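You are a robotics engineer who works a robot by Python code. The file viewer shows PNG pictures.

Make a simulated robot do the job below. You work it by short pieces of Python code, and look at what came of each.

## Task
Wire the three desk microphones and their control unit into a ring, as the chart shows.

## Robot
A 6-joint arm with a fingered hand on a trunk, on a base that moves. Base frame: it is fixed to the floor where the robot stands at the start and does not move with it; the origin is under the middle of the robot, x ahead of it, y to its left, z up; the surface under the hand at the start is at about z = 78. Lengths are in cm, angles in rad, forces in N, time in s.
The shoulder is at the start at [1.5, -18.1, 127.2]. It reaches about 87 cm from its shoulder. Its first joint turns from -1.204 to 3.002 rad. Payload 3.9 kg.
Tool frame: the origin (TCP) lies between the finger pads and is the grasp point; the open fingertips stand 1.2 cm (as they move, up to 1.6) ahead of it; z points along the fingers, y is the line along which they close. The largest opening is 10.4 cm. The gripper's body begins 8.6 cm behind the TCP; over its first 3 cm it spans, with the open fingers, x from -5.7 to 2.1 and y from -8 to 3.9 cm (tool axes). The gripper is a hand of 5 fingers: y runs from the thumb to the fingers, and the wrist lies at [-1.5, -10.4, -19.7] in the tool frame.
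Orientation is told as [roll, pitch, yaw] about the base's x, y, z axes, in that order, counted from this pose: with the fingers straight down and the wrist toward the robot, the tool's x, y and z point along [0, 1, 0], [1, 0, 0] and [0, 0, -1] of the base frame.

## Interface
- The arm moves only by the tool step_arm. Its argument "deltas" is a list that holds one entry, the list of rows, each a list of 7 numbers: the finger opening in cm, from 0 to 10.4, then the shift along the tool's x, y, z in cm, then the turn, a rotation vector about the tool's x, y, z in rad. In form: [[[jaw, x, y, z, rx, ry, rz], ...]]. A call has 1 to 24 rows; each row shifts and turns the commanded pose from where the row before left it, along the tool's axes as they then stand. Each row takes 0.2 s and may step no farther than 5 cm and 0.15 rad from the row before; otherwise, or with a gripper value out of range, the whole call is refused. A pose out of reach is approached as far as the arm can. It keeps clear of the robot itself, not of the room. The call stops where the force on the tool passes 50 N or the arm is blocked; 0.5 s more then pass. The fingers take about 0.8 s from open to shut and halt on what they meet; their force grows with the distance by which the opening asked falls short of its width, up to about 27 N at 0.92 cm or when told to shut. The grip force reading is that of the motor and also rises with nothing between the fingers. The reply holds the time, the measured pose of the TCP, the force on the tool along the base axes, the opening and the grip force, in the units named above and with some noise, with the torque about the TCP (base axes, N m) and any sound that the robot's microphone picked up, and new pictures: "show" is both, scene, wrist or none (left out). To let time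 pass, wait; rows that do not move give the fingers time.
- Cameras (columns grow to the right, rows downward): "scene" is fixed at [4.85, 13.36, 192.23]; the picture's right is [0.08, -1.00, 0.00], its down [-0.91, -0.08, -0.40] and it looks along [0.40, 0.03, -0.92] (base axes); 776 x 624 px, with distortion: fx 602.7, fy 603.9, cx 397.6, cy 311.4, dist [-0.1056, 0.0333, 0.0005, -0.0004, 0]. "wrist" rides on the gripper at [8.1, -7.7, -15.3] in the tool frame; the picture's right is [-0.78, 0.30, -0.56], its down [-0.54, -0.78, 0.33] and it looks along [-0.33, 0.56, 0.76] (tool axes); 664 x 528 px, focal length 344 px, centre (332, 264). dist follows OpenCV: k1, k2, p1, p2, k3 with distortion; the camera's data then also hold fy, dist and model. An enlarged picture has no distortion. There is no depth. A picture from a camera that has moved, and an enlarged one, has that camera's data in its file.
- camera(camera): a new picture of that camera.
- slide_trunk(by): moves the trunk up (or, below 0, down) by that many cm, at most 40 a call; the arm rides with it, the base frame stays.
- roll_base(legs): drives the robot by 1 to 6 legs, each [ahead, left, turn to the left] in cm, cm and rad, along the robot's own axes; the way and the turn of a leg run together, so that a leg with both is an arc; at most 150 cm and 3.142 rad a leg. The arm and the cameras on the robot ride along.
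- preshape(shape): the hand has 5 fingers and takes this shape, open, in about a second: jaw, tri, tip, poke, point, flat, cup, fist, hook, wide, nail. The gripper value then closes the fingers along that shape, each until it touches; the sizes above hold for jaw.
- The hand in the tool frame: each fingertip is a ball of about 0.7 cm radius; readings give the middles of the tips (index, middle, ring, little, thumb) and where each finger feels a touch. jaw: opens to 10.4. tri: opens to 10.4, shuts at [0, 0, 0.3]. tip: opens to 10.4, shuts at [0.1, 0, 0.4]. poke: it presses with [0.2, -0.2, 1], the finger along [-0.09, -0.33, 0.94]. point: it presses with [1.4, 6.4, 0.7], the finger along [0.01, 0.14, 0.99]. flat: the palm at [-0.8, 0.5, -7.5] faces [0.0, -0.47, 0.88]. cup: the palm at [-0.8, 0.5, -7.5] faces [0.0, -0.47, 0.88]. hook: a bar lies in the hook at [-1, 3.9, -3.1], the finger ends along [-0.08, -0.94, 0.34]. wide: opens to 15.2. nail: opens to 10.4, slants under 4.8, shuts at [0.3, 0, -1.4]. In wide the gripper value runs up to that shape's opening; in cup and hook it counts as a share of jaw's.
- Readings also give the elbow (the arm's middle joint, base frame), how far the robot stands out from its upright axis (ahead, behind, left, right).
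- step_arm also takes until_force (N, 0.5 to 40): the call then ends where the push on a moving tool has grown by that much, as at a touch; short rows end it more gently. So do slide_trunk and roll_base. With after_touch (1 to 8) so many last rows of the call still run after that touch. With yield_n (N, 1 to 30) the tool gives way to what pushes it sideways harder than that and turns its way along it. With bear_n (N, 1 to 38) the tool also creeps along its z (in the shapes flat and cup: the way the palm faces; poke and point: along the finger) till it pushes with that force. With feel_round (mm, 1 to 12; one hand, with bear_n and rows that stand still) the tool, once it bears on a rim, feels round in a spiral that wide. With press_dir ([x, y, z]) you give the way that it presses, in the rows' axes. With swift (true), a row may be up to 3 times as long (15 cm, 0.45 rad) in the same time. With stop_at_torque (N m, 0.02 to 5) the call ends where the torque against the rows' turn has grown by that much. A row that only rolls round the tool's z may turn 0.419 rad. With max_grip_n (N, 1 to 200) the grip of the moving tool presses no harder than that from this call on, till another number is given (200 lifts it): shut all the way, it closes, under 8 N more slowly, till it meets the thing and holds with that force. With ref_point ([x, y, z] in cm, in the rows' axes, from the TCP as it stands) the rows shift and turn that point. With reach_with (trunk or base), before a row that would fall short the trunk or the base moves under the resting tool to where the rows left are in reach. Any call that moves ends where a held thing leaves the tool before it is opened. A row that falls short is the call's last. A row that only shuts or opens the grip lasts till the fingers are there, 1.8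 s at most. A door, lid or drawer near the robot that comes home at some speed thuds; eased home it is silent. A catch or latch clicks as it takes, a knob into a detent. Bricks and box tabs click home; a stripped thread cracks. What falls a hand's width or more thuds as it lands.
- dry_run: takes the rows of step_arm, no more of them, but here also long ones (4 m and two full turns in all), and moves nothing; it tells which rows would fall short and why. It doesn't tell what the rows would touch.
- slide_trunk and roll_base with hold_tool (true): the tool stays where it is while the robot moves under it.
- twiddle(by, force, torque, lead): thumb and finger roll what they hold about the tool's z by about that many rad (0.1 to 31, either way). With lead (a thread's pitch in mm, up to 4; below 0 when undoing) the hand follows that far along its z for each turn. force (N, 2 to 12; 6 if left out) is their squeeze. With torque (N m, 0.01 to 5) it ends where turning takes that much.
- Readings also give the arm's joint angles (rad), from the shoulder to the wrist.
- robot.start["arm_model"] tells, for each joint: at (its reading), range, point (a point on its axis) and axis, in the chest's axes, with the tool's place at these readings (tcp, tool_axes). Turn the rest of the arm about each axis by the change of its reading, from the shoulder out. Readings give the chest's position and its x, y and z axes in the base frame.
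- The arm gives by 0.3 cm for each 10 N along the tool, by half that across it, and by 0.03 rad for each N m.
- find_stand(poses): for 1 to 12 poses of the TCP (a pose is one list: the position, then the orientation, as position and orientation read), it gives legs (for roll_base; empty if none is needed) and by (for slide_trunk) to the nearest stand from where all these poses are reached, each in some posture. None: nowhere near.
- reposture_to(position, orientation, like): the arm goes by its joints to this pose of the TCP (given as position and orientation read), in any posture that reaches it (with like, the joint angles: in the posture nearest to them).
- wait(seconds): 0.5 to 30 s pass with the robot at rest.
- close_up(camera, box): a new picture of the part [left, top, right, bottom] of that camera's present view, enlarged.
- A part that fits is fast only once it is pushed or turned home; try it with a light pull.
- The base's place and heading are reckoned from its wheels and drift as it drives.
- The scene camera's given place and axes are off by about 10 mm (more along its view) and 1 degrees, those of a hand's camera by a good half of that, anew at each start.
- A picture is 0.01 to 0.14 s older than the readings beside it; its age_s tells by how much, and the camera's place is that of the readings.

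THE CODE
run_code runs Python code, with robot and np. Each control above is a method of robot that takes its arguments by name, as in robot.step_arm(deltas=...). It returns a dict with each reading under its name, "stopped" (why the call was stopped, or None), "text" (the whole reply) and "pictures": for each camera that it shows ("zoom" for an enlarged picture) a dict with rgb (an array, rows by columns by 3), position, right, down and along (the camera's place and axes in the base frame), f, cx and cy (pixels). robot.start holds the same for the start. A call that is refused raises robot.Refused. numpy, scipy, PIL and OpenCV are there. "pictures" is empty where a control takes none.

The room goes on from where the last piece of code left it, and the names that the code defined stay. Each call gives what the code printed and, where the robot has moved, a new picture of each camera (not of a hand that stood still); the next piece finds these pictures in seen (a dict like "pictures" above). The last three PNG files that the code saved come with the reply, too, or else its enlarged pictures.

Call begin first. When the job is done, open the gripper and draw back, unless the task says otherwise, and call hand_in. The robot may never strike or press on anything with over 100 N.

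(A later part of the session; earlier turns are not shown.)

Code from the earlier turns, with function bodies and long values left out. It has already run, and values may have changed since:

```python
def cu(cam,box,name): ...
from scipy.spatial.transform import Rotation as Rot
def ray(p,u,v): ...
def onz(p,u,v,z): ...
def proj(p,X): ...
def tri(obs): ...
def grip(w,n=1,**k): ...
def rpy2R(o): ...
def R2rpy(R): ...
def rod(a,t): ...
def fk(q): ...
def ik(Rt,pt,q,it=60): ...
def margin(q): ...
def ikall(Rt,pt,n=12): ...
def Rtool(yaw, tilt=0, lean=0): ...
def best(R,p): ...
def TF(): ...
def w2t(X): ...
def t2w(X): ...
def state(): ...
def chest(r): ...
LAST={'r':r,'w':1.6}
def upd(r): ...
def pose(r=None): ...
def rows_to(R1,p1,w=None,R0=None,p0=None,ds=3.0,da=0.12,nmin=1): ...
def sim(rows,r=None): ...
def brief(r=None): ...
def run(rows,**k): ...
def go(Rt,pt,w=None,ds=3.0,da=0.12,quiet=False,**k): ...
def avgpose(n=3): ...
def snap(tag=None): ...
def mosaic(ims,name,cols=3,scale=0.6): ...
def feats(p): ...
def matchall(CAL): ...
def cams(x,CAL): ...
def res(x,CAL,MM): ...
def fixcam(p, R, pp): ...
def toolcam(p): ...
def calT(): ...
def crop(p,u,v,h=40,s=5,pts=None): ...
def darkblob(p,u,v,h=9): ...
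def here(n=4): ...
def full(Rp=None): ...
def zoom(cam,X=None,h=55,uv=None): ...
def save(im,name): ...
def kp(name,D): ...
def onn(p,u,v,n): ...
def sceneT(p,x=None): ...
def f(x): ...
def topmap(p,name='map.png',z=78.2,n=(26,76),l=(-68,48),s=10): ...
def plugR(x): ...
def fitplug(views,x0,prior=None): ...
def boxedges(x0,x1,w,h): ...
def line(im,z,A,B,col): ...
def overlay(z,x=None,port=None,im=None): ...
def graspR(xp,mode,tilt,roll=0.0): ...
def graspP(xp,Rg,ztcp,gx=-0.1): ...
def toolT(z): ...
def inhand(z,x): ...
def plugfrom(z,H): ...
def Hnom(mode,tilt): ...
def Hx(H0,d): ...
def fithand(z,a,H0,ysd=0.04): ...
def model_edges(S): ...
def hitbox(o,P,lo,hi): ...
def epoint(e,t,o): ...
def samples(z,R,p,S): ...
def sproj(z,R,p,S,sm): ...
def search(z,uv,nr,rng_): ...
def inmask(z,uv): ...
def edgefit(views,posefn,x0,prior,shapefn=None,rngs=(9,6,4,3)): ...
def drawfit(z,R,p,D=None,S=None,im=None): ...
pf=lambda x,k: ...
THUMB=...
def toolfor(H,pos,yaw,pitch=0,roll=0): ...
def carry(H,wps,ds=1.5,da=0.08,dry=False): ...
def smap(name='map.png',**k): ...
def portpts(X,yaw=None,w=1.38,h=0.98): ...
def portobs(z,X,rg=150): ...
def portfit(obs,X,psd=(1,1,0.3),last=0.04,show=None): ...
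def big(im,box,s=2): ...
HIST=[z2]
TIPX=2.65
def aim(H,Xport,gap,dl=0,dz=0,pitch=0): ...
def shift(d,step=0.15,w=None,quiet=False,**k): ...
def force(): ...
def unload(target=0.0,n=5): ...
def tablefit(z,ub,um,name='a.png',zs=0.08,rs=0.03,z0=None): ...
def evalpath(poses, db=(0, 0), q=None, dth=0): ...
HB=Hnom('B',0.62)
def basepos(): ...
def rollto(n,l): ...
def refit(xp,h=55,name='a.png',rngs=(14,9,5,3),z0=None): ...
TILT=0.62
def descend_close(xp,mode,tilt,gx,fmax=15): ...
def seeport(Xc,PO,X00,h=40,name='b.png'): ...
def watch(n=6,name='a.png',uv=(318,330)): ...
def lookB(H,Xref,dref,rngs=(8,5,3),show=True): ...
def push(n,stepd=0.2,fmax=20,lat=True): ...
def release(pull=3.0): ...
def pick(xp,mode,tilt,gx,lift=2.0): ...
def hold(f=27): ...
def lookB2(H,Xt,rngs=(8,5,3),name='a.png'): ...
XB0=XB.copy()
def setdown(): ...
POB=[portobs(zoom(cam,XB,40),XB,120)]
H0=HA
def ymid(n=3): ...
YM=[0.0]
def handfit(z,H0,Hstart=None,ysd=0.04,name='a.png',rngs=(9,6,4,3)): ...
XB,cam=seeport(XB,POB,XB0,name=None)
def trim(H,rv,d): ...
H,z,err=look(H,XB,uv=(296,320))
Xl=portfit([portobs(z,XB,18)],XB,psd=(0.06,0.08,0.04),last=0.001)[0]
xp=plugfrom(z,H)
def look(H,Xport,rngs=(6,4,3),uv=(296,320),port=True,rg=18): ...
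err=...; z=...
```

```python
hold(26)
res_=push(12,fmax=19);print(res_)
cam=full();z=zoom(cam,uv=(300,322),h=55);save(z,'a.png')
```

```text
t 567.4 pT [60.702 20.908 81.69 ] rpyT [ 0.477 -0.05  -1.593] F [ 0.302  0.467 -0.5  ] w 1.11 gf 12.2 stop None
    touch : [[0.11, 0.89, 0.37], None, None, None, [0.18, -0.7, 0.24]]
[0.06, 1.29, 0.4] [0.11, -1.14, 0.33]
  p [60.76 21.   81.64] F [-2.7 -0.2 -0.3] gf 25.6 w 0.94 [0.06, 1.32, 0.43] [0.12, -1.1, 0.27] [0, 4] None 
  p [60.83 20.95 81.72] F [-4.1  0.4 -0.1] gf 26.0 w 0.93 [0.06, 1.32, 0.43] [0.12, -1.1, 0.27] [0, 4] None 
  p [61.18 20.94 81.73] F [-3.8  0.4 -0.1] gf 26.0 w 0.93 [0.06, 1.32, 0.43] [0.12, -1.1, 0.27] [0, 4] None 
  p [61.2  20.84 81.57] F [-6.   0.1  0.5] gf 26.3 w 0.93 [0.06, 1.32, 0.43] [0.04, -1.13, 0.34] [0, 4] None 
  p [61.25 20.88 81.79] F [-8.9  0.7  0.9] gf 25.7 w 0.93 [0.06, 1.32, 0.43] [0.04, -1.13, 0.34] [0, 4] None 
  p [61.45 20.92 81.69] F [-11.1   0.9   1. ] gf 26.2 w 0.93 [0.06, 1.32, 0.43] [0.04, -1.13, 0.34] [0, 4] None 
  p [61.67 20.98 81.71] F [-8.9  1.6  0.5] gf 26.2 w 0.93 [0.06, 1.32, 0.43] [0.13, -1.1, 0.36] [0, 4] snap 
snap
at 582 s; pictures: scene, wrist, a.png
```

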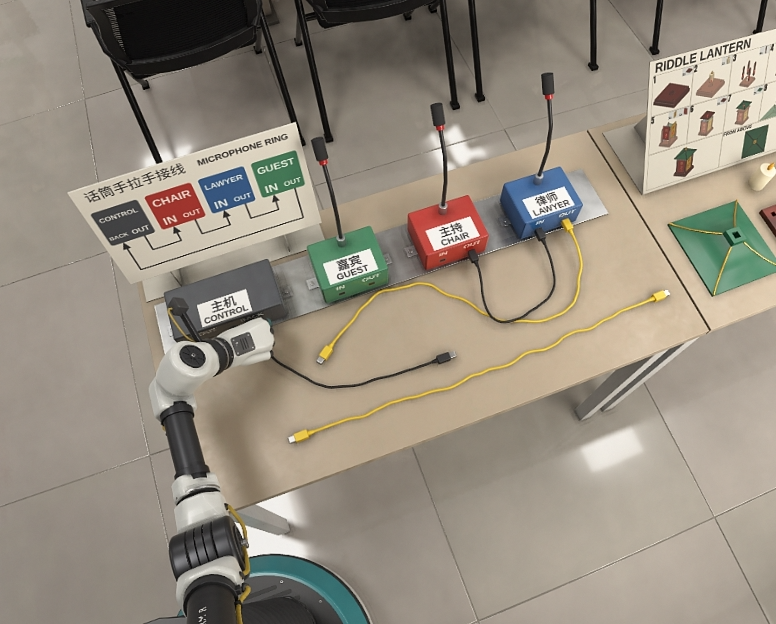

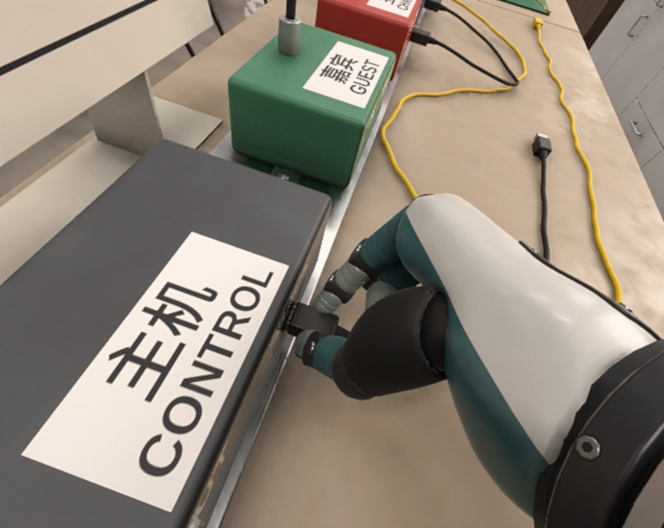

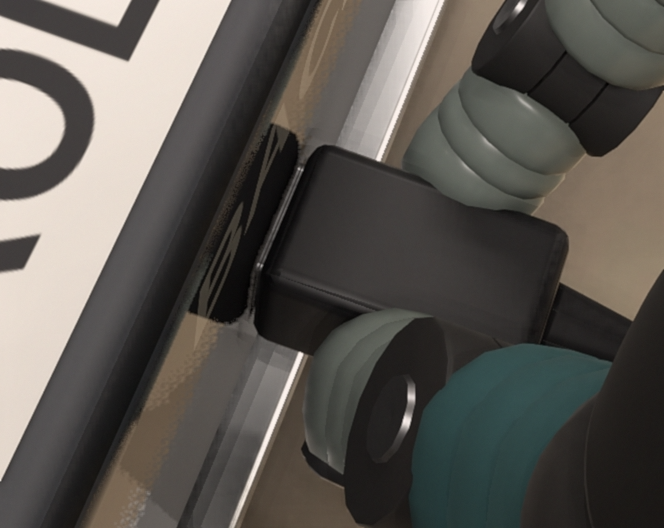

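```python
release()
cam=full();z=zoom(cam,XB-[1,0,0],h=55);save(z,'b.png')
go(Rtool(-0.5,0.1),(47,12,89))
rollto(0,25)
go(Rtool(0.2,-0.45),(45,-14,85))
cam=full();z=zoom(cam,(44.3,-11.5,78.5),h=60);save(z,'a.png');smap()
```

```text
F [-9.   1.5  0.6]
  F [-3.8  0.5 -0.7]
  F [ 1.7  1.  -1. ]
  F [ 3.   0.8 -0.6]
pull test: moved [-0.12  0.03  0.  ]
  F [ 3.   0.8 -0.6]
  F [ 3.   0.5 -0.6]
  F [ 0.7 -1.7  0.5]
t 592.9 pT [61.721 20.947 81.68 ] rpyT [ 0.476 -0.05  -1.594] F [ 0.094 -0.395  0.17 ] w 2.84 gf 0.1 stop None
t 596.1 pT [56.438 20.895 88.42 ] rpyT [ 0.476 -0.05  -1.593] F [ 0.189 -0.307  0.1  ] w 2.84 gf 0.0 stop None
t 601.2 pT [46.997 11.99  89.05 ] rpyT [ 0.101  0.    -0.5  ] F [ 0.265  0.098 -0.3  ] w 2.84 gf 0.1 stop None
t 603.5 pT [ 47.513 -12.791  89.06 ] rpyT [ 0.098 -0.004 -0.498] F [-0.008  0.223  0.1  ] w 2.84 gf 0.1 stop None
base (array([ 0.167, 26.272]), -0.0040000000000000036)
t 605.5 pT [ 44.914 -14.261  84.99 ] rpyT [-0.449 -0.003  0.203] F [-0.076 -0.405  0.4  ] w 2.84 gf 0.1 stop None
at 608 s; pictures: scene, wrist, b.png, a.png, map.png
```

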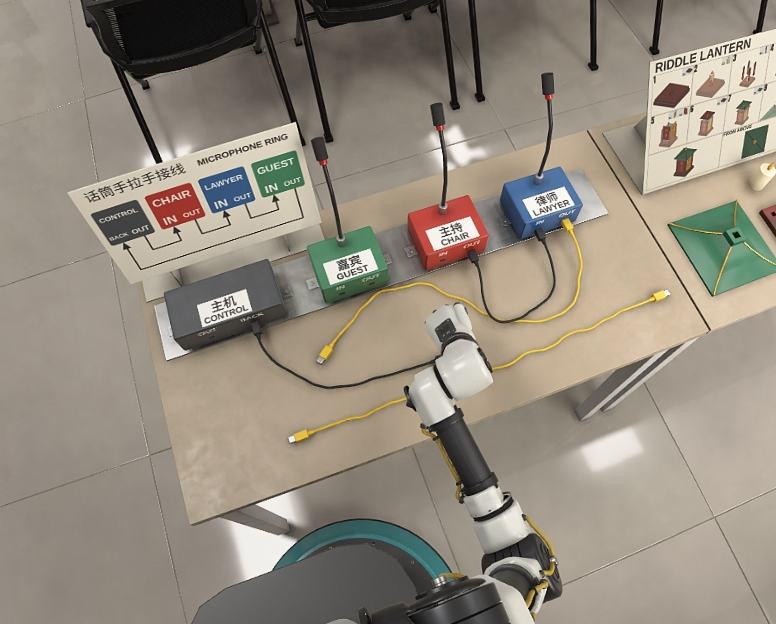

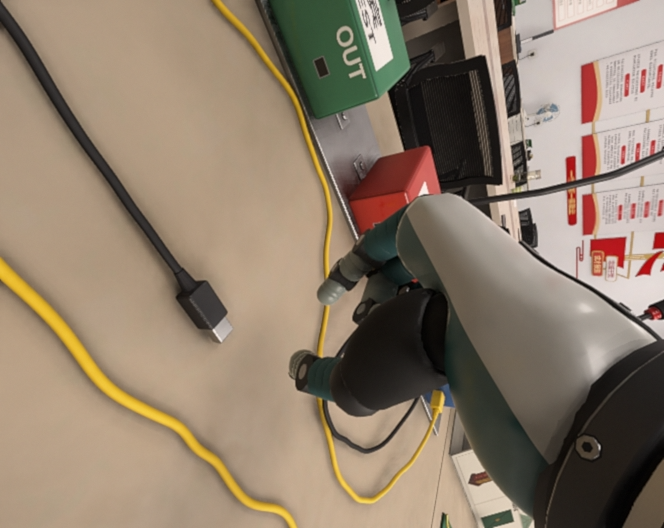

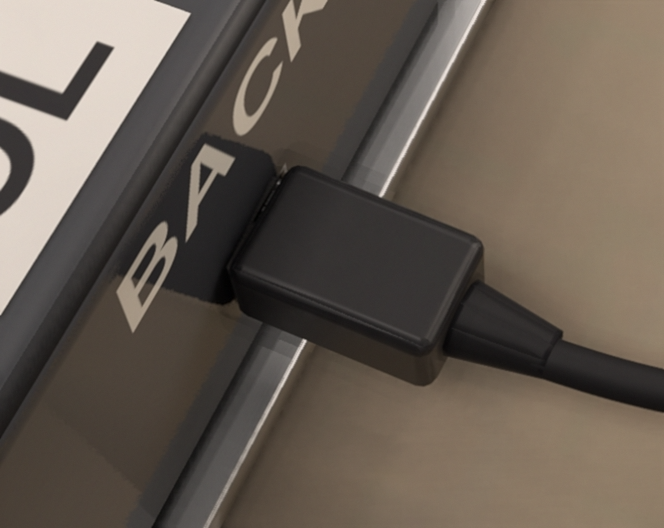

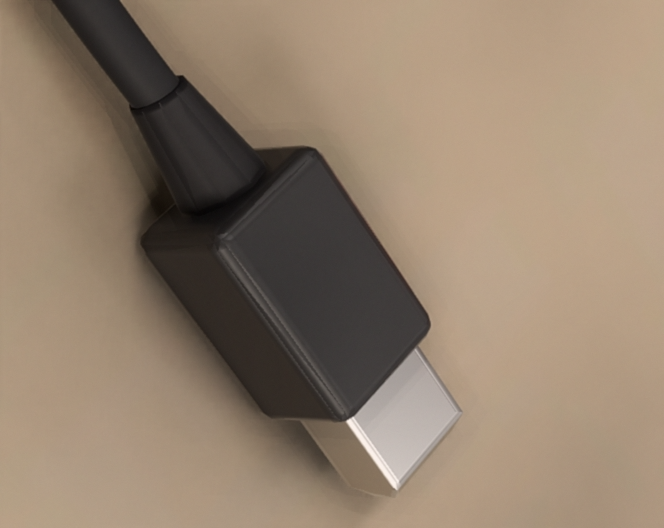

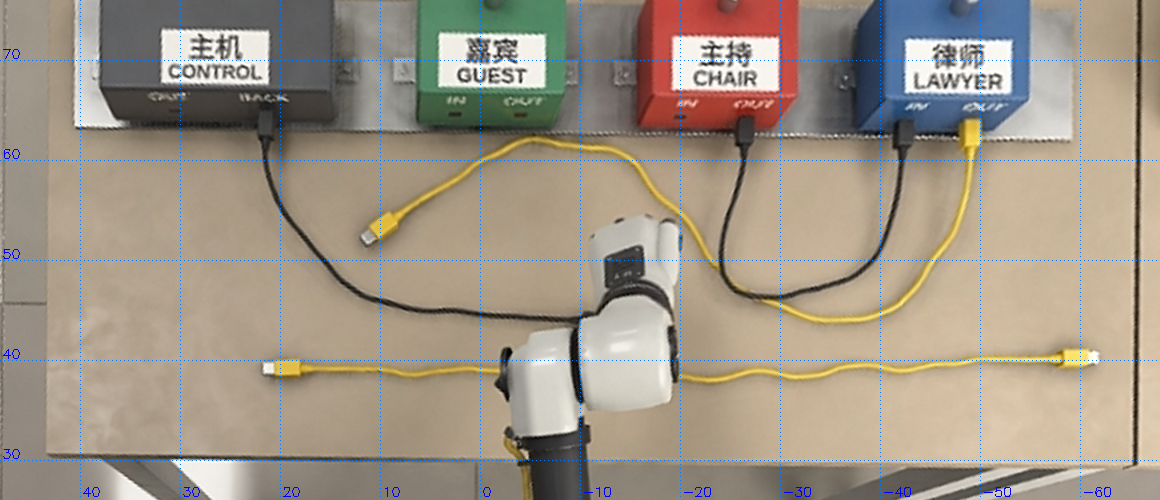

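```python
xp=tablefit(z,(322,280),(408,420),'b.png')
XG0=onz(cam,321,67,81.15);print(XG0)
XG0=np.array([63.1,XG0[1],81.15]);POG=[portobs(zoom(cam,XG0,40),XG0,150)];XG,_=portfit(POG,XG0,psd=(1,1,.1))
Rg=graspR(xp,'B',TILT);pg=graspP(xp,Rg,79.0,-0.45)
print(evalpath([(Rg,pg),toolfor(HB,(48,-9,82),-0.7),toolfor(HB,(55,-4,82),0),toolfor(HB,(62,-4,81.1),0)]))
go(Rtool(0.7,-0.5),(50,-9,85),w=2.7);XG,cam=seeport(XG,POG,XG0,name='c.png')
go(Rg,pg+[0,0,4.5])
go(Rg,pg+[0,0,2.2])
xp,z=refit(xp)
```

```text
plug [ 43.781 -11.315  78.465   0.004   0.054  -1.605] sd [0.021 0.026 0.04  0.009 0.006 0.005]
[63.016 -3.558 81.15 ]
port [63.194 -3.61  81.087] sd [0.113 0.04  0.063] view offs [ 0.   -0.   -0.01] res 0.23
([0.48, 0.49, 0.67, 0.71], array([ 0.65,  0.34,  0.  ,  0.99,  1.06, -1.27, -2.07]))
t 609.1 pT [49.857 -8.927 85.03 ] rpyT [-0.5    0.002  0.699] F [ 0.239 -0.439  0.3  ] w 2.55 gf 0.1 stop None
port [63.181 -3.637 81.109] sd [0.092 0.039 0.055] view offs [-0.    0.03 -0.02  0.   -0.03  0.02] res 0.21
t 613.0 pT [ 43.818 -10.701  83.28 ] rpyT [-0.621 -0.004 -0.035] F [-1.007  0.682  0.9  ] w 2.55 gf 0.1 stop None
t 613.8 pT [ 43.628 -10.635  81.33 ] rpyT [-0.616  0.007 -0.034] F [ 0.636 -0.292  0.8  ] w 2.55 gf 0.0 stop None
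plug [ 43.593 -11.317  78.488  -0.003   0.004  -1.628] sd [0.015 0.037 0.023 0.011 0.007 0.005]
at 616 s; pictures: scene, wrist, b.png, c.png, a.png
```

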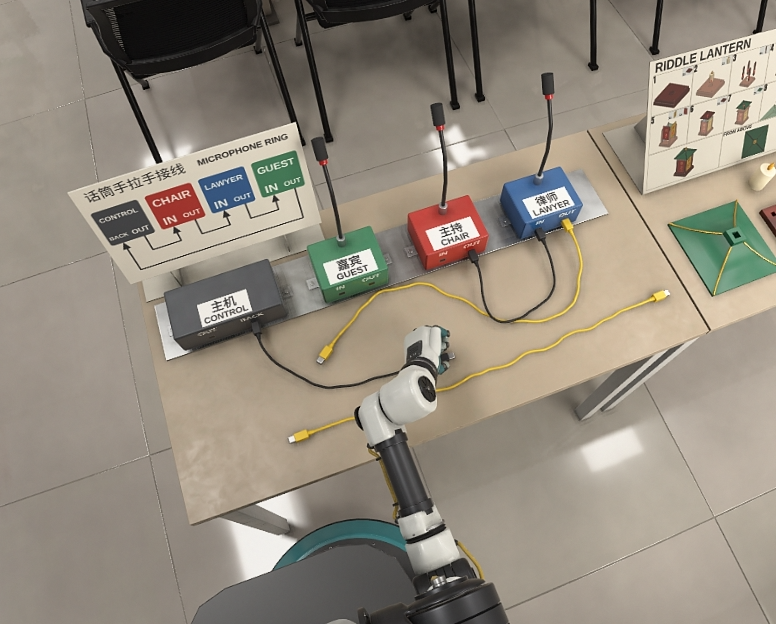

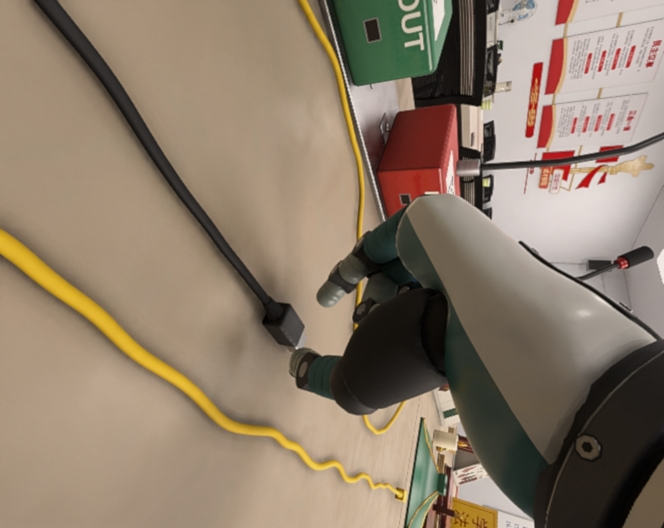

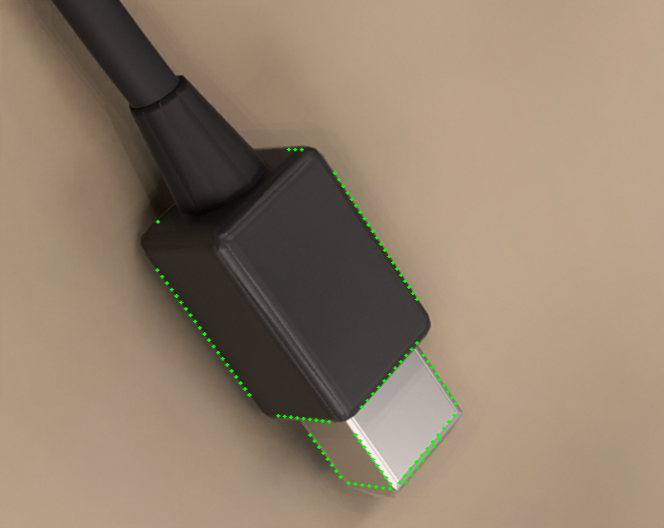

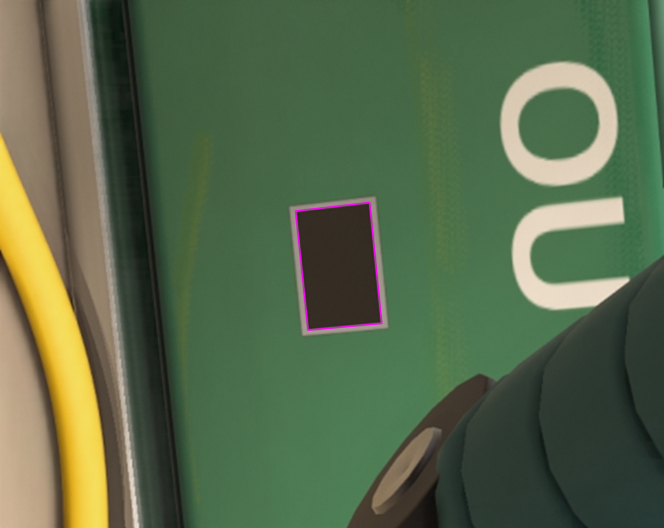

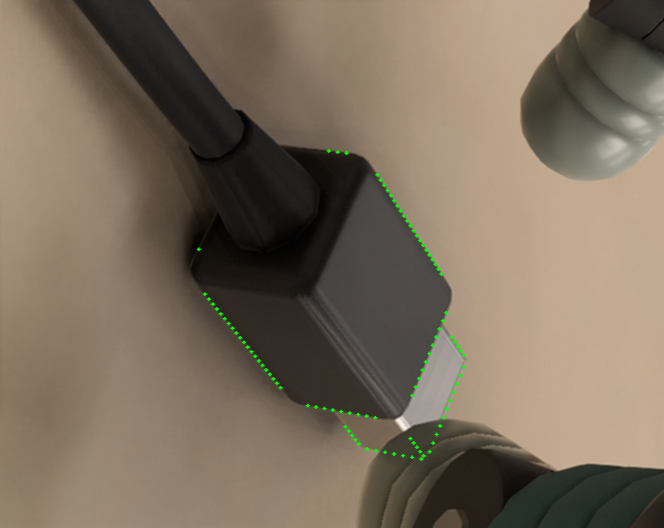

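```python
XG,cam=seeport(XG,POG,XG0,name=None)
pick(xp,'B',TILT,-0.4,lift=2.5)
hold(15)
H0=HB;YM[0]=ymid(3);print(YM)
cam=full();z=zoom(cam,uv=(314,328),h=45);H=handfit(z,H0,(H0[0],np.array([0.0,YM[0],0.74])),rngs=(14,9,5,3),ysd=0.05,name='b.png');print(H[1])
```

```text
port [63.128 -3.631 81.101] sd [0.069 0.03  0.048] view offs [ 0.01  0.02  0.    0.01 -0.03  0.05 -0.03  0.01 -0.08] res 0.24
t 621.5 pT [ 43.595 -10.731  79.23 ] rpyT [-0.628 -0.002 -0.054] F [-0.068 -0.629  0.4  ] w 2.55 gf 0.0 stop stopped in row 12: the force on the tool changed by as much as was asked; the commanded pose now lies on the row's line, as far along as the tool got
    touch : [[0.23, 2.22, 1.32], None, None, None, [0.32, -2.47, 1.23]]
    stopped in row 12 : the force on the tool changed by as much as was asked; the commanded pose now lies on the row's line, as far along as the tool got
t 622.9 pT [ 43.534 -10.768  79.25 ] rpyT [-0.628 -0.003 -0.054] F [0.272 0.161 2.2  ] w 0.76 gf 7.4 stop None
    touch : [[0.09, 0.92, 0.74], None, None, None, [-0.03, -0.92, 0.26]]
t 624.6 pT [ 43.607 -10.802  81.6  ] rpyT [-0.628 -0.002 -0.054] F [ 0.474  0.553 -1.3  ] w 0.92 gf 3.3 stop None
    touch : [[0.07, 0.67, 0.42], None, None, None, [0.03, -0.87, 0.35]]
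t 625.3 pT [ 43.589 -10.816  81.64 ] rpyT [-0.628 -0.002 -0.054] F [-0.18   0.303  0.2  ] w 0.77 gf 6.5 stop None
    touch : [[0.17, 0.7, 0.48], None, None, None, [0.07, -0.83, 0.33]]
[0.14, 1.24, 0.47] [0.05, -1.48, 0.39]
[-0.10333333333333332]
inhand d [ 0.248 -0.1   -0.063 -0.034 -0.013 -0.026] sd [0.041 0.022 0.023 0.015 0.007 0.007] tip [-2.219 -0.169  2.338]
[-0.042 -0.1    0.827]
at 629 s; pictures: scene, wrist, b.png
```

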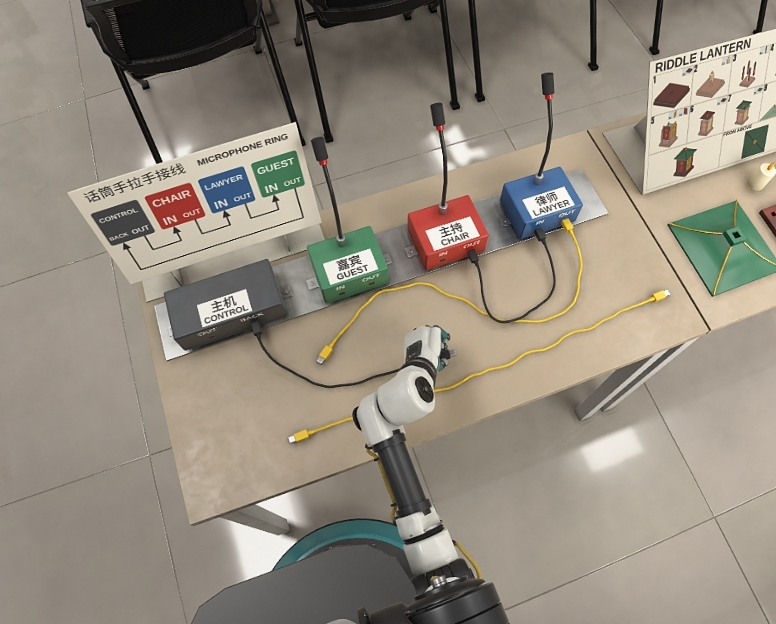

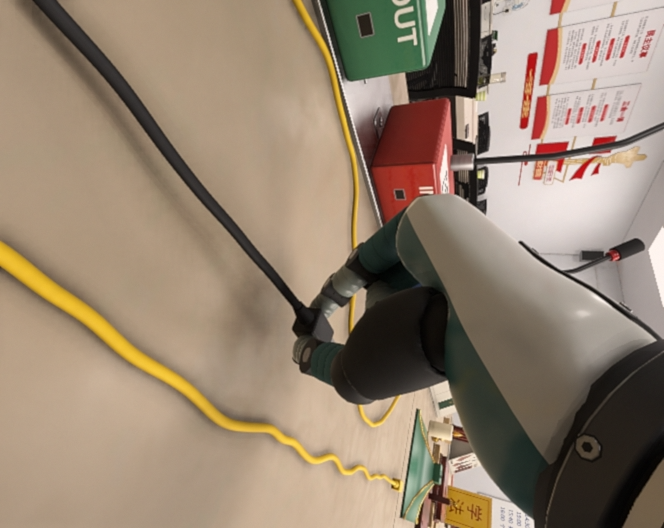

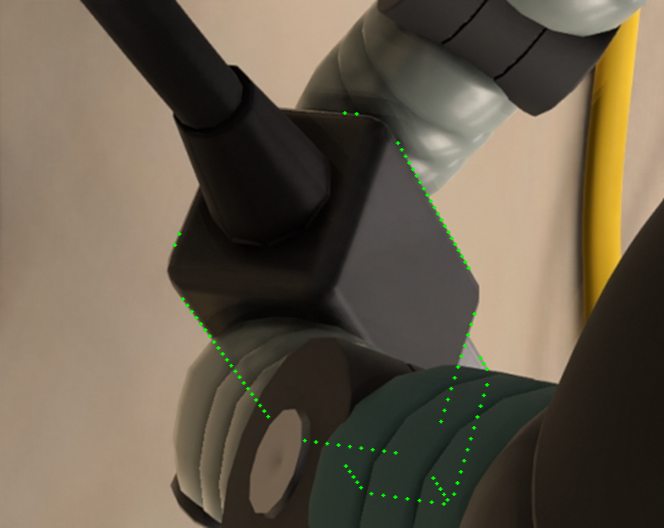

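```python
hold(20)
carry(H,[(47,-9,81.5,-0.9),(51,-5,81.8,-0.3),(56,1,81.6,0)],ds=1,da=0.06)
XG,cam=seeport(XG,POG,XG0,name='b.png')
carry(H,[(58.5,0.5,81.3,0)],ds=1,da=0.06)
XG,cam=seeport(XG,POG,XG0,name='c.png')
carry(H,[aim(H,XG,2.0)],ds=1,da=0.06)
YM[0]=ymid(3)
H,z,err=lookB2(H,XG,rngs=(12,8,5,3));smap()
```

```text
t 629.4 pT [ 43.589 -10.816  81.64 ] rpyT [-0.628 -0.002 -0.054] F [-0.543  0.183 -0.47 ] w 0.88 gf 9.0 stop None
    touch : [[0.16, 0.67, 0.44], None, None, None, [0.15, -0.86, 0.33]]
[0.05, 1.01, 0.41] [0.07, -1.36, 0.3]
sim (True, 0.48, 0.08, array([ 0.36,  0.33,  0.  ,  1.47,  1.06, -1.32, -1.84])) 32
t 637.2 pT [55.525  1.225 82.22 ] rpyT [-0.601 -0.041  1.591] F [-0.882  0.955  0.1  ] w 0.98 gf 9.0 stop None
    touch : [[0.07, 0.76, 0.43], None, None, None, [0.12, -0.84, 0.27]]
port [63.089 -3.607 81.133] sd [0.053 0.029 0.036] view offs [ 0.01  0.   -0.01  0.01 -0.06  0.04 -0.03 -0.01 -0.1  -0.    0.11  0.02] res 0.26
sim (True, 0.69, 0.05, array([ 0.45,  0.31,  0.  ,  1.32,  1.05, -1.31, -1.9 ])) 3
t 640.2 pT [57.948  0.487 81.94 ] rpyT [-0.612 -0.03   1.601] F [-0.826  0.599 -0.6  ] w 0.98 gf 8.7 stop None
    touch : [[0.15, 0.71, 0.43], None, None, None, [0.13, -0.77, 0.29]]
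port [63.069 -3.592 81.12 ] sd [0.044 0.027 0.036] view offs [ 0.02 -0.01  0.01  0.02 -0.07  0.06 -0.03 -0.02 -0.09  0.01  0.09  0.04 -0.03  0.03 -0.06] res 0.27
sim (True, 0.69, 0.02, array([ 0.48,  0.39,  0.  ,  1.25,  1.13, -1.31, -1.95])) 4
t 643.5 pT [57.918 -3.536 81.76 ] rpyT [-0.611 -0.034  1.583] F [0.856 1.147 0.2  ] w 0.98 gf 9.0 stop None
    touch : [[0.19, 0.73, 0.43], None, None, None, [0.12, -0.89, 0.2]]
inhand d [ 0.244 -0.052 -0.06  -0.031 -0.032 -0.046] sd [0.042 0.023 0.024 0.015 0.007 0.009] tip [-2.244 -0.172  2.29 ]
plug [58.468 -3.582 81.06   0.001 -0.02  -0.035] tip-port [-1.953 -0.083 -0.008]
at 647 s; pictures: scene, wrist, c.png, a.png, map.png
```

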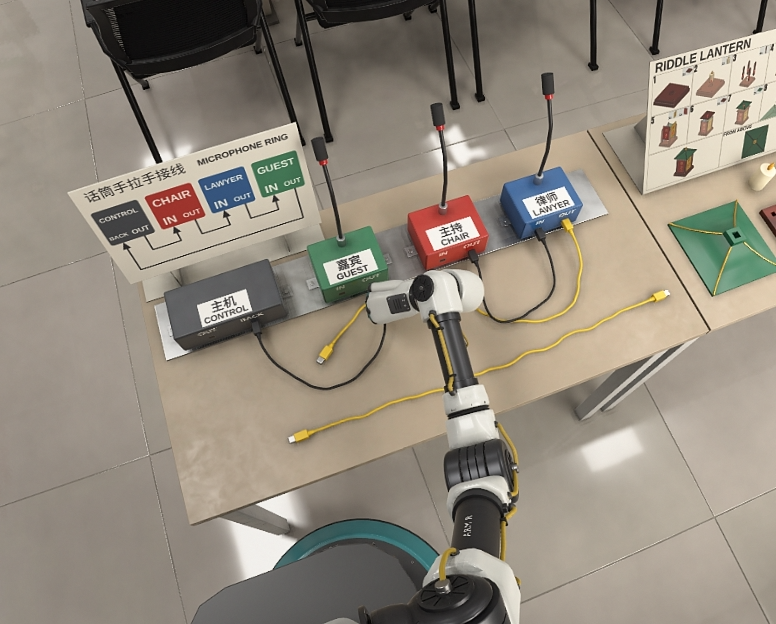

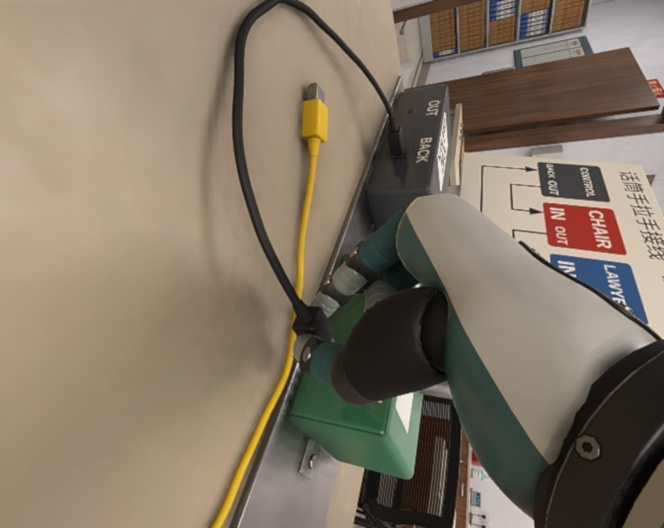

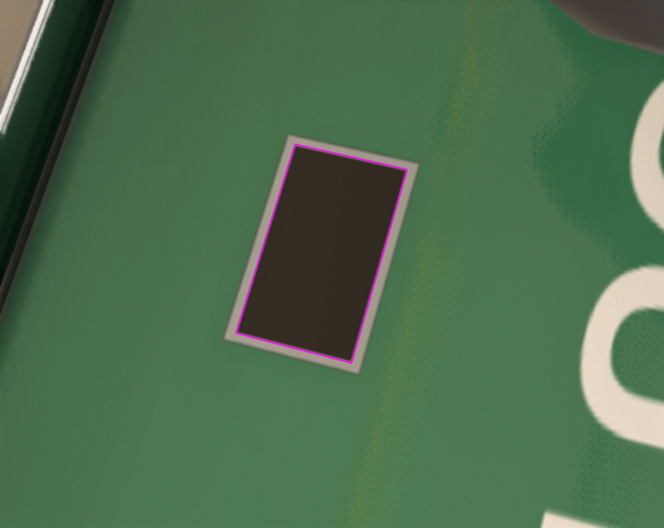

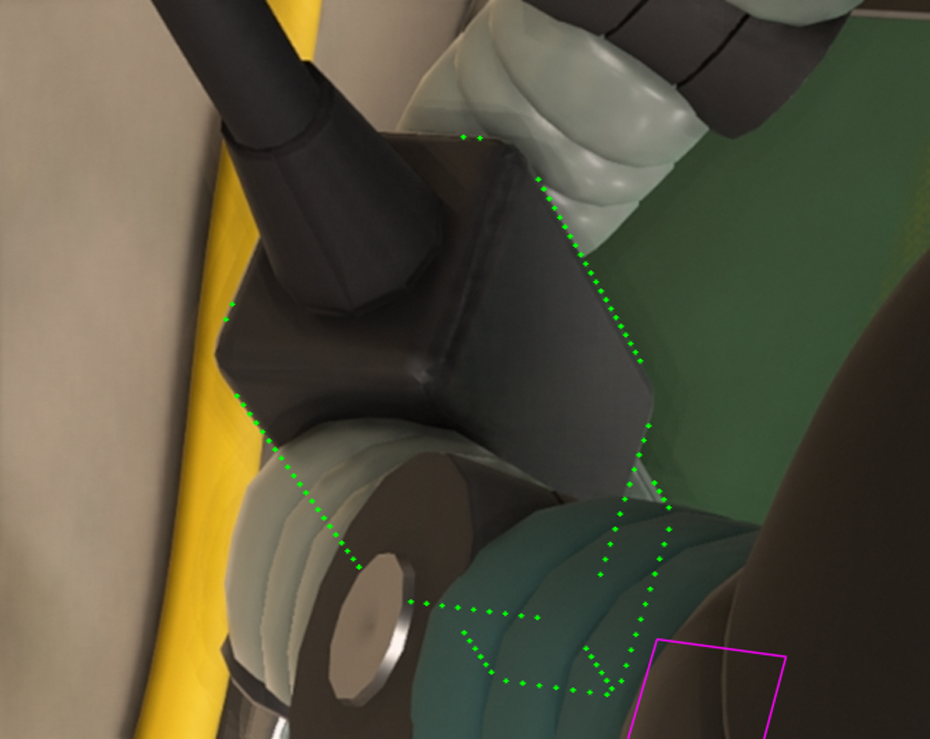

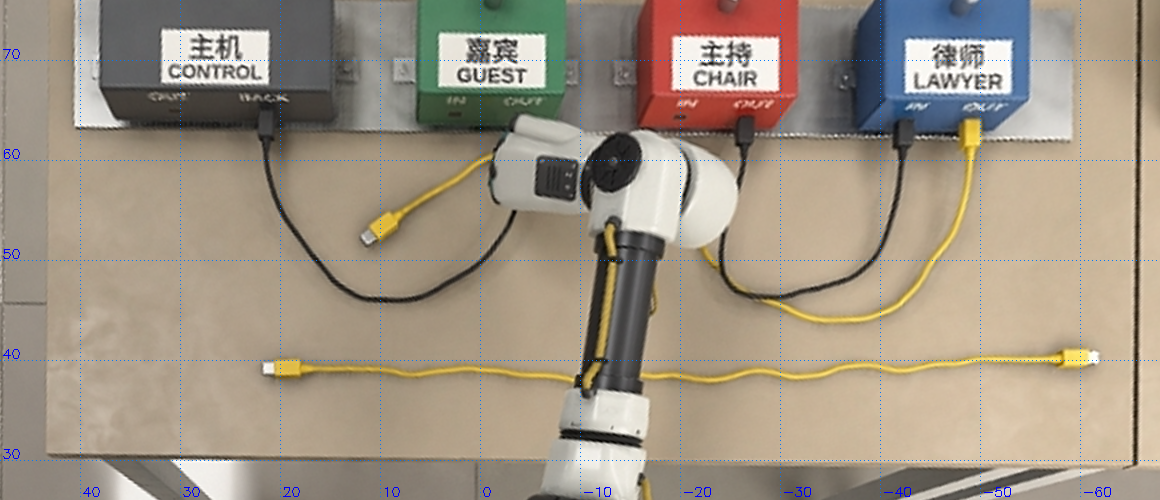

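```python
trim(H,(0,0.015,0.02),(1.2,0.05,0.0))
H,z,e1=lookB2(H,XG)
shift((0.45,0,0),step=0.1,until_force=3)
H,z,e2=lookB2(H,XG)
e=(e1+e2)/2;print(e)
```

```text
t 648.1 pT [59.073 -3.417 81.64 ] rpyT [-0.596 -0.04   1.599] F [-0.489 -0.106  0.3  ] w 0.8 gf 8.7 stop None
    touch : [[0.09, 0.67, 0.42], None, None, None, [0.09, -0.89, 0.38]]
inhand d [ 0.278 -0.102 -0.059  0.011 -0.02  -0.034] sd [0.076 0.042 0.042 0.018 0.01  0.011] tip [-2.256 -0.191  2.337]
plug [59.578 -3.493 80.997  0.047  0.005 -0.007] tip-port [-0.842  0.08  -0.137]
t 651.6 pT [59.582 -3.628 81.84 ] rpyT [-0.596 -0.039  1.597] F [ 0.587 -0.159 -0.1  ] w 0.98 gf 9.3 stop None
    touch : [[0.04, 0.65, 0.4], None, None, None, [0.1, -0.9, 0.25]]
inhand d [ 0.33  -0.065 -0.04  -0.006 -0.073 -0.068] sd [0.043 0.023 0.024 0.016 0.009 0.008] tip [-2.381 -0.245  2.232]
plug [60.136 -3.668 81.178  0.03  -0.046 -0.043] tip-port [-0.289 -0.191  0.181]
[-0.565 -0.056  0.022]
at 654 s; pictures: scene, wrist, a.png
```

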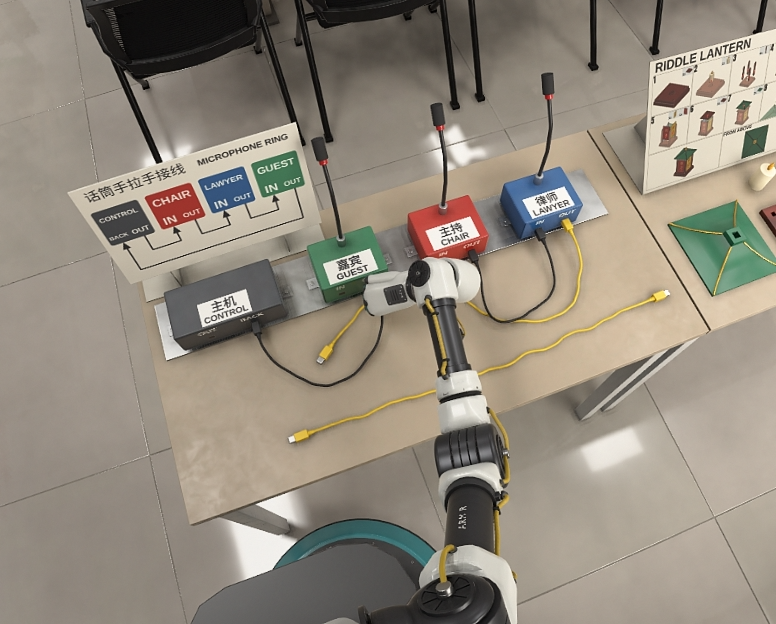

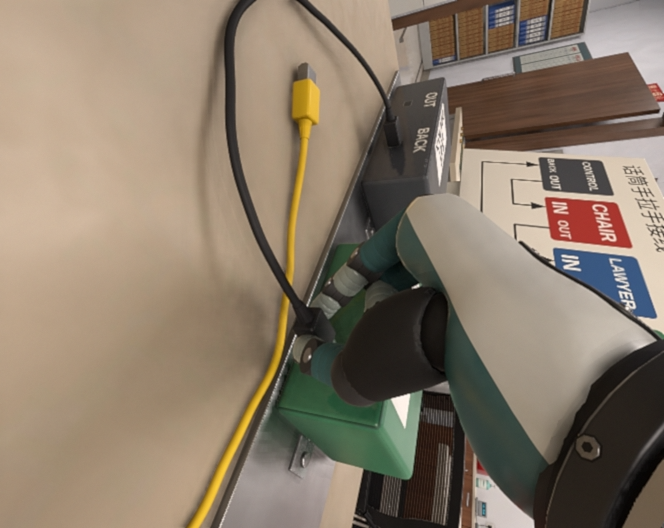

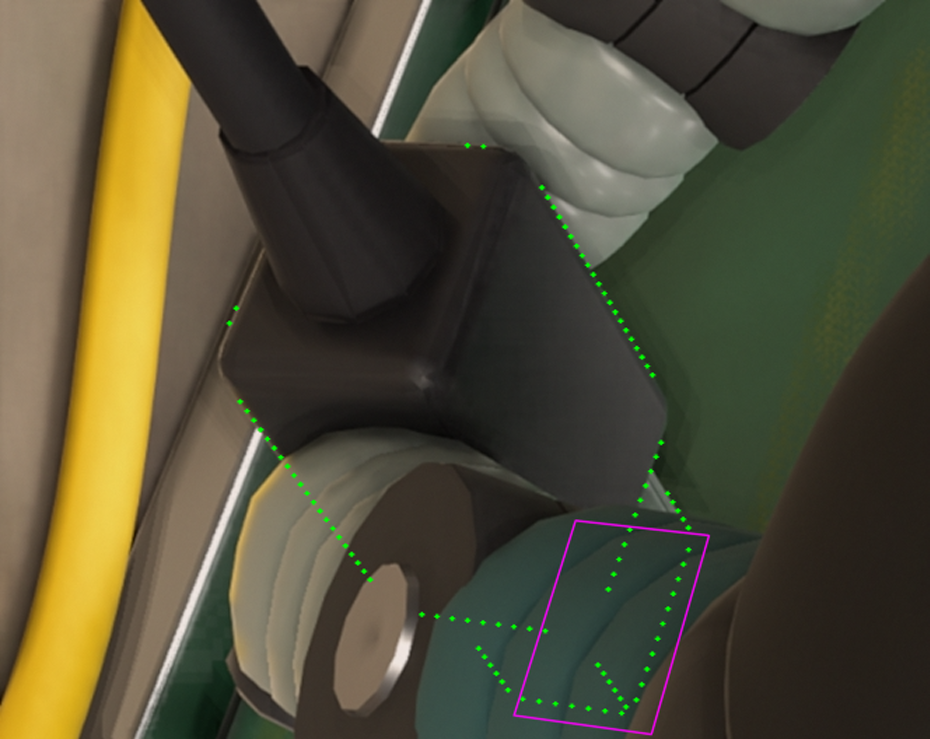

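```python
r=shift((0.8,0.06,-0.03),step=0.1,until_force=4);print(force())
H1,z,err=lookB2(H,XG,rngs=(12,8,5,3))
```

```text
t 656.0 pT [60.298 -3.506 81.68 ] rpyT [-0.595 -0.039  1.599] F [-2.829  0.307  0.   ] w 0.91 gf 18.0 stop None
    touch : [[0.07, 0.65, 0.34], None, None, None, [0.04, -0.9, 0.32]]
[-2.521  0.573 -0.41 ]
inhand d [ 0.261 -0.116 -0.028 -0.048 -0.022 -0.035] sd [0.048 0.026 0.027 0.018 0.008 0.008] tip [-2.262 -0.208  2.298]
plug [60.835 -3.582 81.059 -0.01   0.005 -0.006] tip-port [ 0.415 -0.007 -0.073]
at 659 s; pictures: scene, wrist, a.png
```

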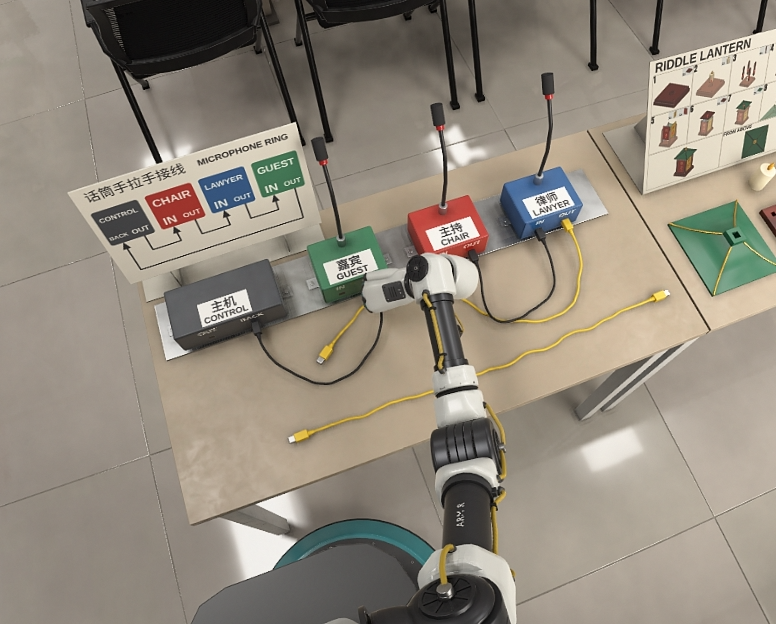

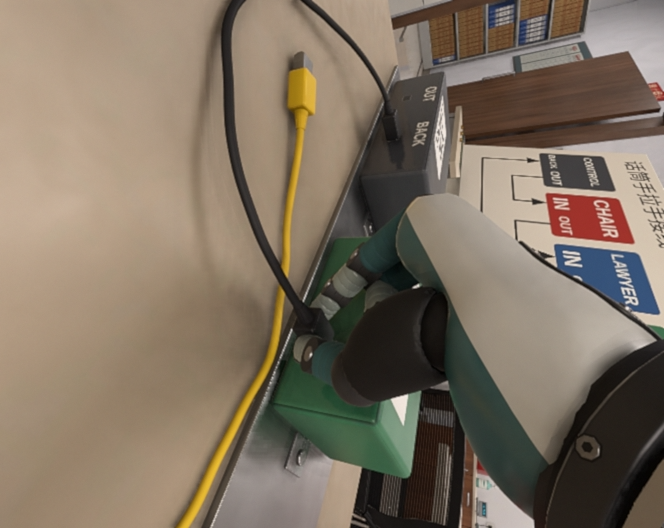

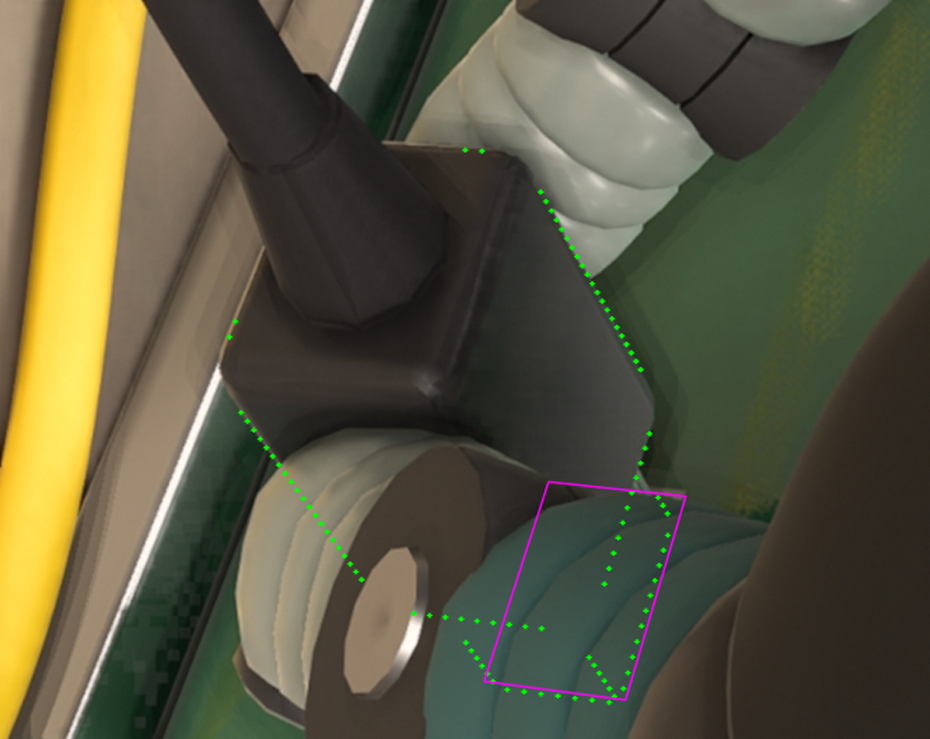

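```python
hold(25)
res_=push(10,fmax=17);print(res_)
H1,z,err=lookB2(H1,XG,rngs=(12,8,5,3));brief()
```

```text
t 659.3 pT [60.32  -3.505 81.69 ] rpyT [-0.595 -0.039  1.599] F [-2.606  0.458 -0.41 ] w 0.78 gf 25.0 stop None
    touch : [[0.05, 0.79, 0.37], None, None, None, [0.01, -0.93, 0.27]]
[0.07, 1.0, 0.38] [0.05, -1.37, 0.23]
  p [60.58 -3.51 81.78] F [-2.9  0.4 -0.3] gf 24.8 w 0.75 [0.07, 1.0, 0.38] [0.05, -1.37, 0.23] [0, 4] None 
  p [60.65 -3.47 81.74] F [-4.3  0.1 -0.3] gf 25.0 w 0.76 [0.07, 1.0, 0.38] [0.15, -1.31, 0.32] [0, 4] None 
  p [60.92 -3.57 81.78] F [-6.5  0.1  0.1] gf 25.4 w 0.76 [0.07, 1.0, 0.38] [0.15, -1.31, 0.32] [0, 4] None 
  p [60.86 -3.52 81.74] F [-9.2  0.4  0.7] gf 25.2 w 0.77 [0.04, 1.12, 0.42] [0.07, -1.28, 0.21] [0, 4] None 
  p [60.98 -3.5  81.83] F [-11.3   1.    0.8] gf 25.1 w 0.77 [0.04, 1.12, 0.42] [0.07, -1.28, 0.21] [0, 4] None 
  p [61.38 -3.59 81.75] F [-9.   1.1  0.5] gf 25.1 w 0.73 [0.11, 1.02, 0.43] [-0.04, -1.44, 0.3] [0, 4] snap 
snap
inhand d [ 0.291 -0.048 -0.077 -0.026 -0.04  -0.036] sd [0.043 0.023 0.024 0.015 0.007 0.007] tip [-2.285 -0.142  2.316]
plug [61.918 -3.6   81.059  0.013 -0.007 -0.009] tip-port [ 1.498 -0.031 -0.041]
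t 672.0 pT [61.379 -3.594 81.74 ] rpyT [-0.589 -0.04   1.598] F [-8.98   0.257  0.06 ] w 0.73 gf 24.5 stop None
    touch : [[0.09, 0.71, 0.41], None, None, None, [-0.02, -0.88, 0.25]]
at 672 s; pictures: scene, wrist, a.png
```

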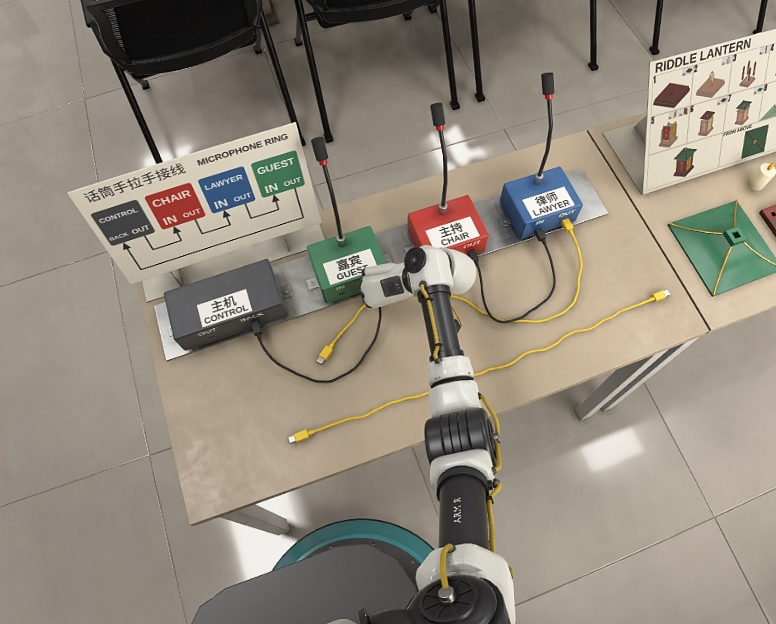

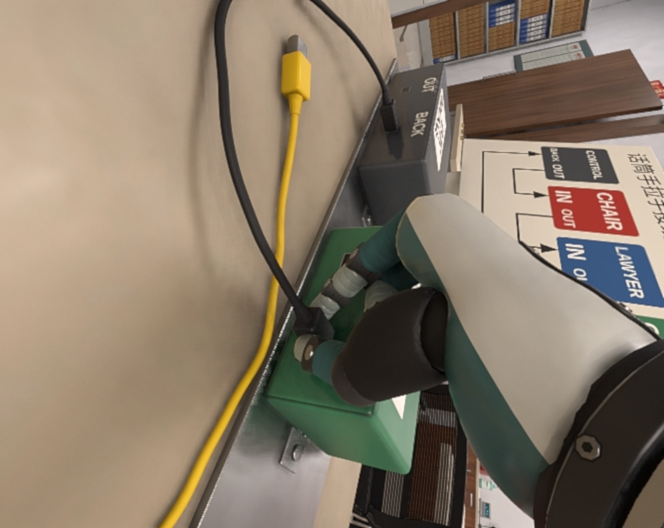

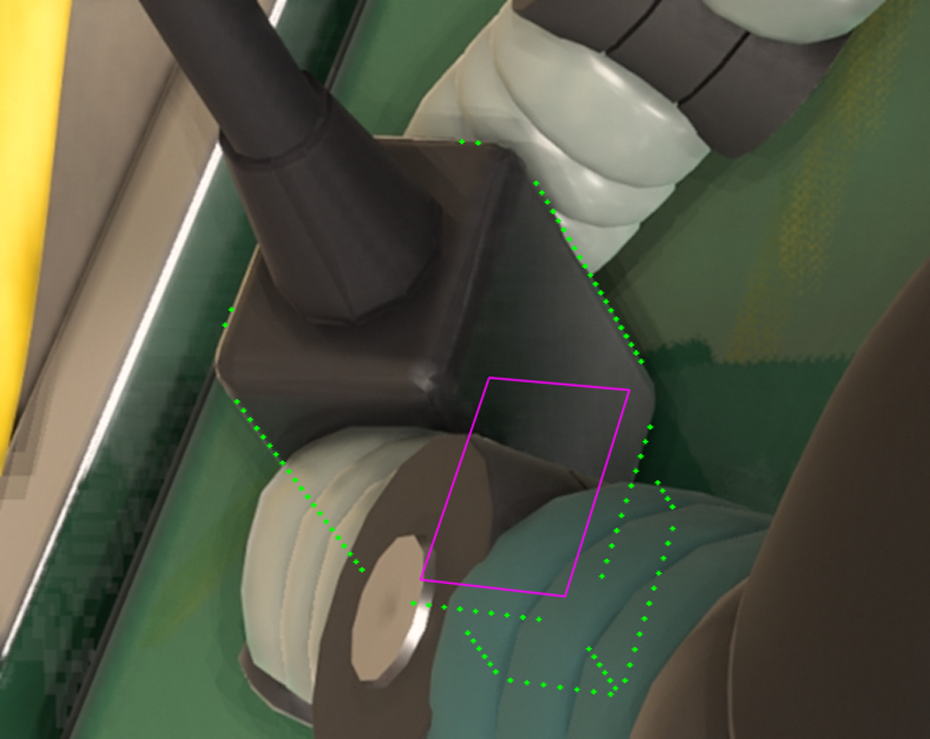

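```python
release()
go(Rtool(0.7,0.0),(50,-5,89))
cam=full();z=zoom(cam,XG-[1,0,0],h=55);save(z,'b.png')
rollto(0,37)
go(Rtool(0.45,0.4),(52,6,85.5))
cam=full();z=zoom(cam,(53.3,9.5,78.5),h=55);save(z,'a.png');smap()
```

```text
F [-8.9  0.6  0. ]
  F [-4.  -0.6 -0.2]
  F [-1.8 -1.3 -2.1]
  F [ 0.5  0.6 -2.6]
  F [ 1.7  1.5 -1.6]
  F [ 4.   1.4 -1.6]
pull test: moved [-0.52  0.22 -0.16]
  F [ 2.7  1.4 -0.7]
  F [ 2.1 -0.3  0.9]
  F [ 0.6 -0.3  1. ]
t 685.6 pT [61.067 -3.506 81.57 ] rpyT [-0.594 -0.04   1.597] F [ 0.145 -0.067  0.15 ] w 2.73 gf 0.0 stop None
t 688.5 pT [55.904 -3.372 88.42 ] rpyT [-0.594 -0.04   1.597] F [0.152 0.811 0.1  ] w 3.07 gf 0.1 stop None
t 690.9 pT [49.902 -5.064 88.95 ] rpyT [-0.004 -0.001  0.701] F [ 0.015 -0.447 -0.3  ] w 3.07 gf 0.1 stop None
t 694.8 pT [49.721  5.504 88.84 ] rpyT [0.001 0.004 0.703] F [ 0.413 -0.299  0.4  ] w 3.07 gf 0.1 stop None
base (array([ 0.008, 36.191]), -0.01200000000000001)
t 696.1 pT [52.054  5.985 85.6  ] rpyT [0.403 0.001 0.447] F [-0.481 -0.329  0.   ] w 3.07 gf 0.0 stop None
at 698 s; pictures: scene, wrist, b.png, a.png, map.png
```

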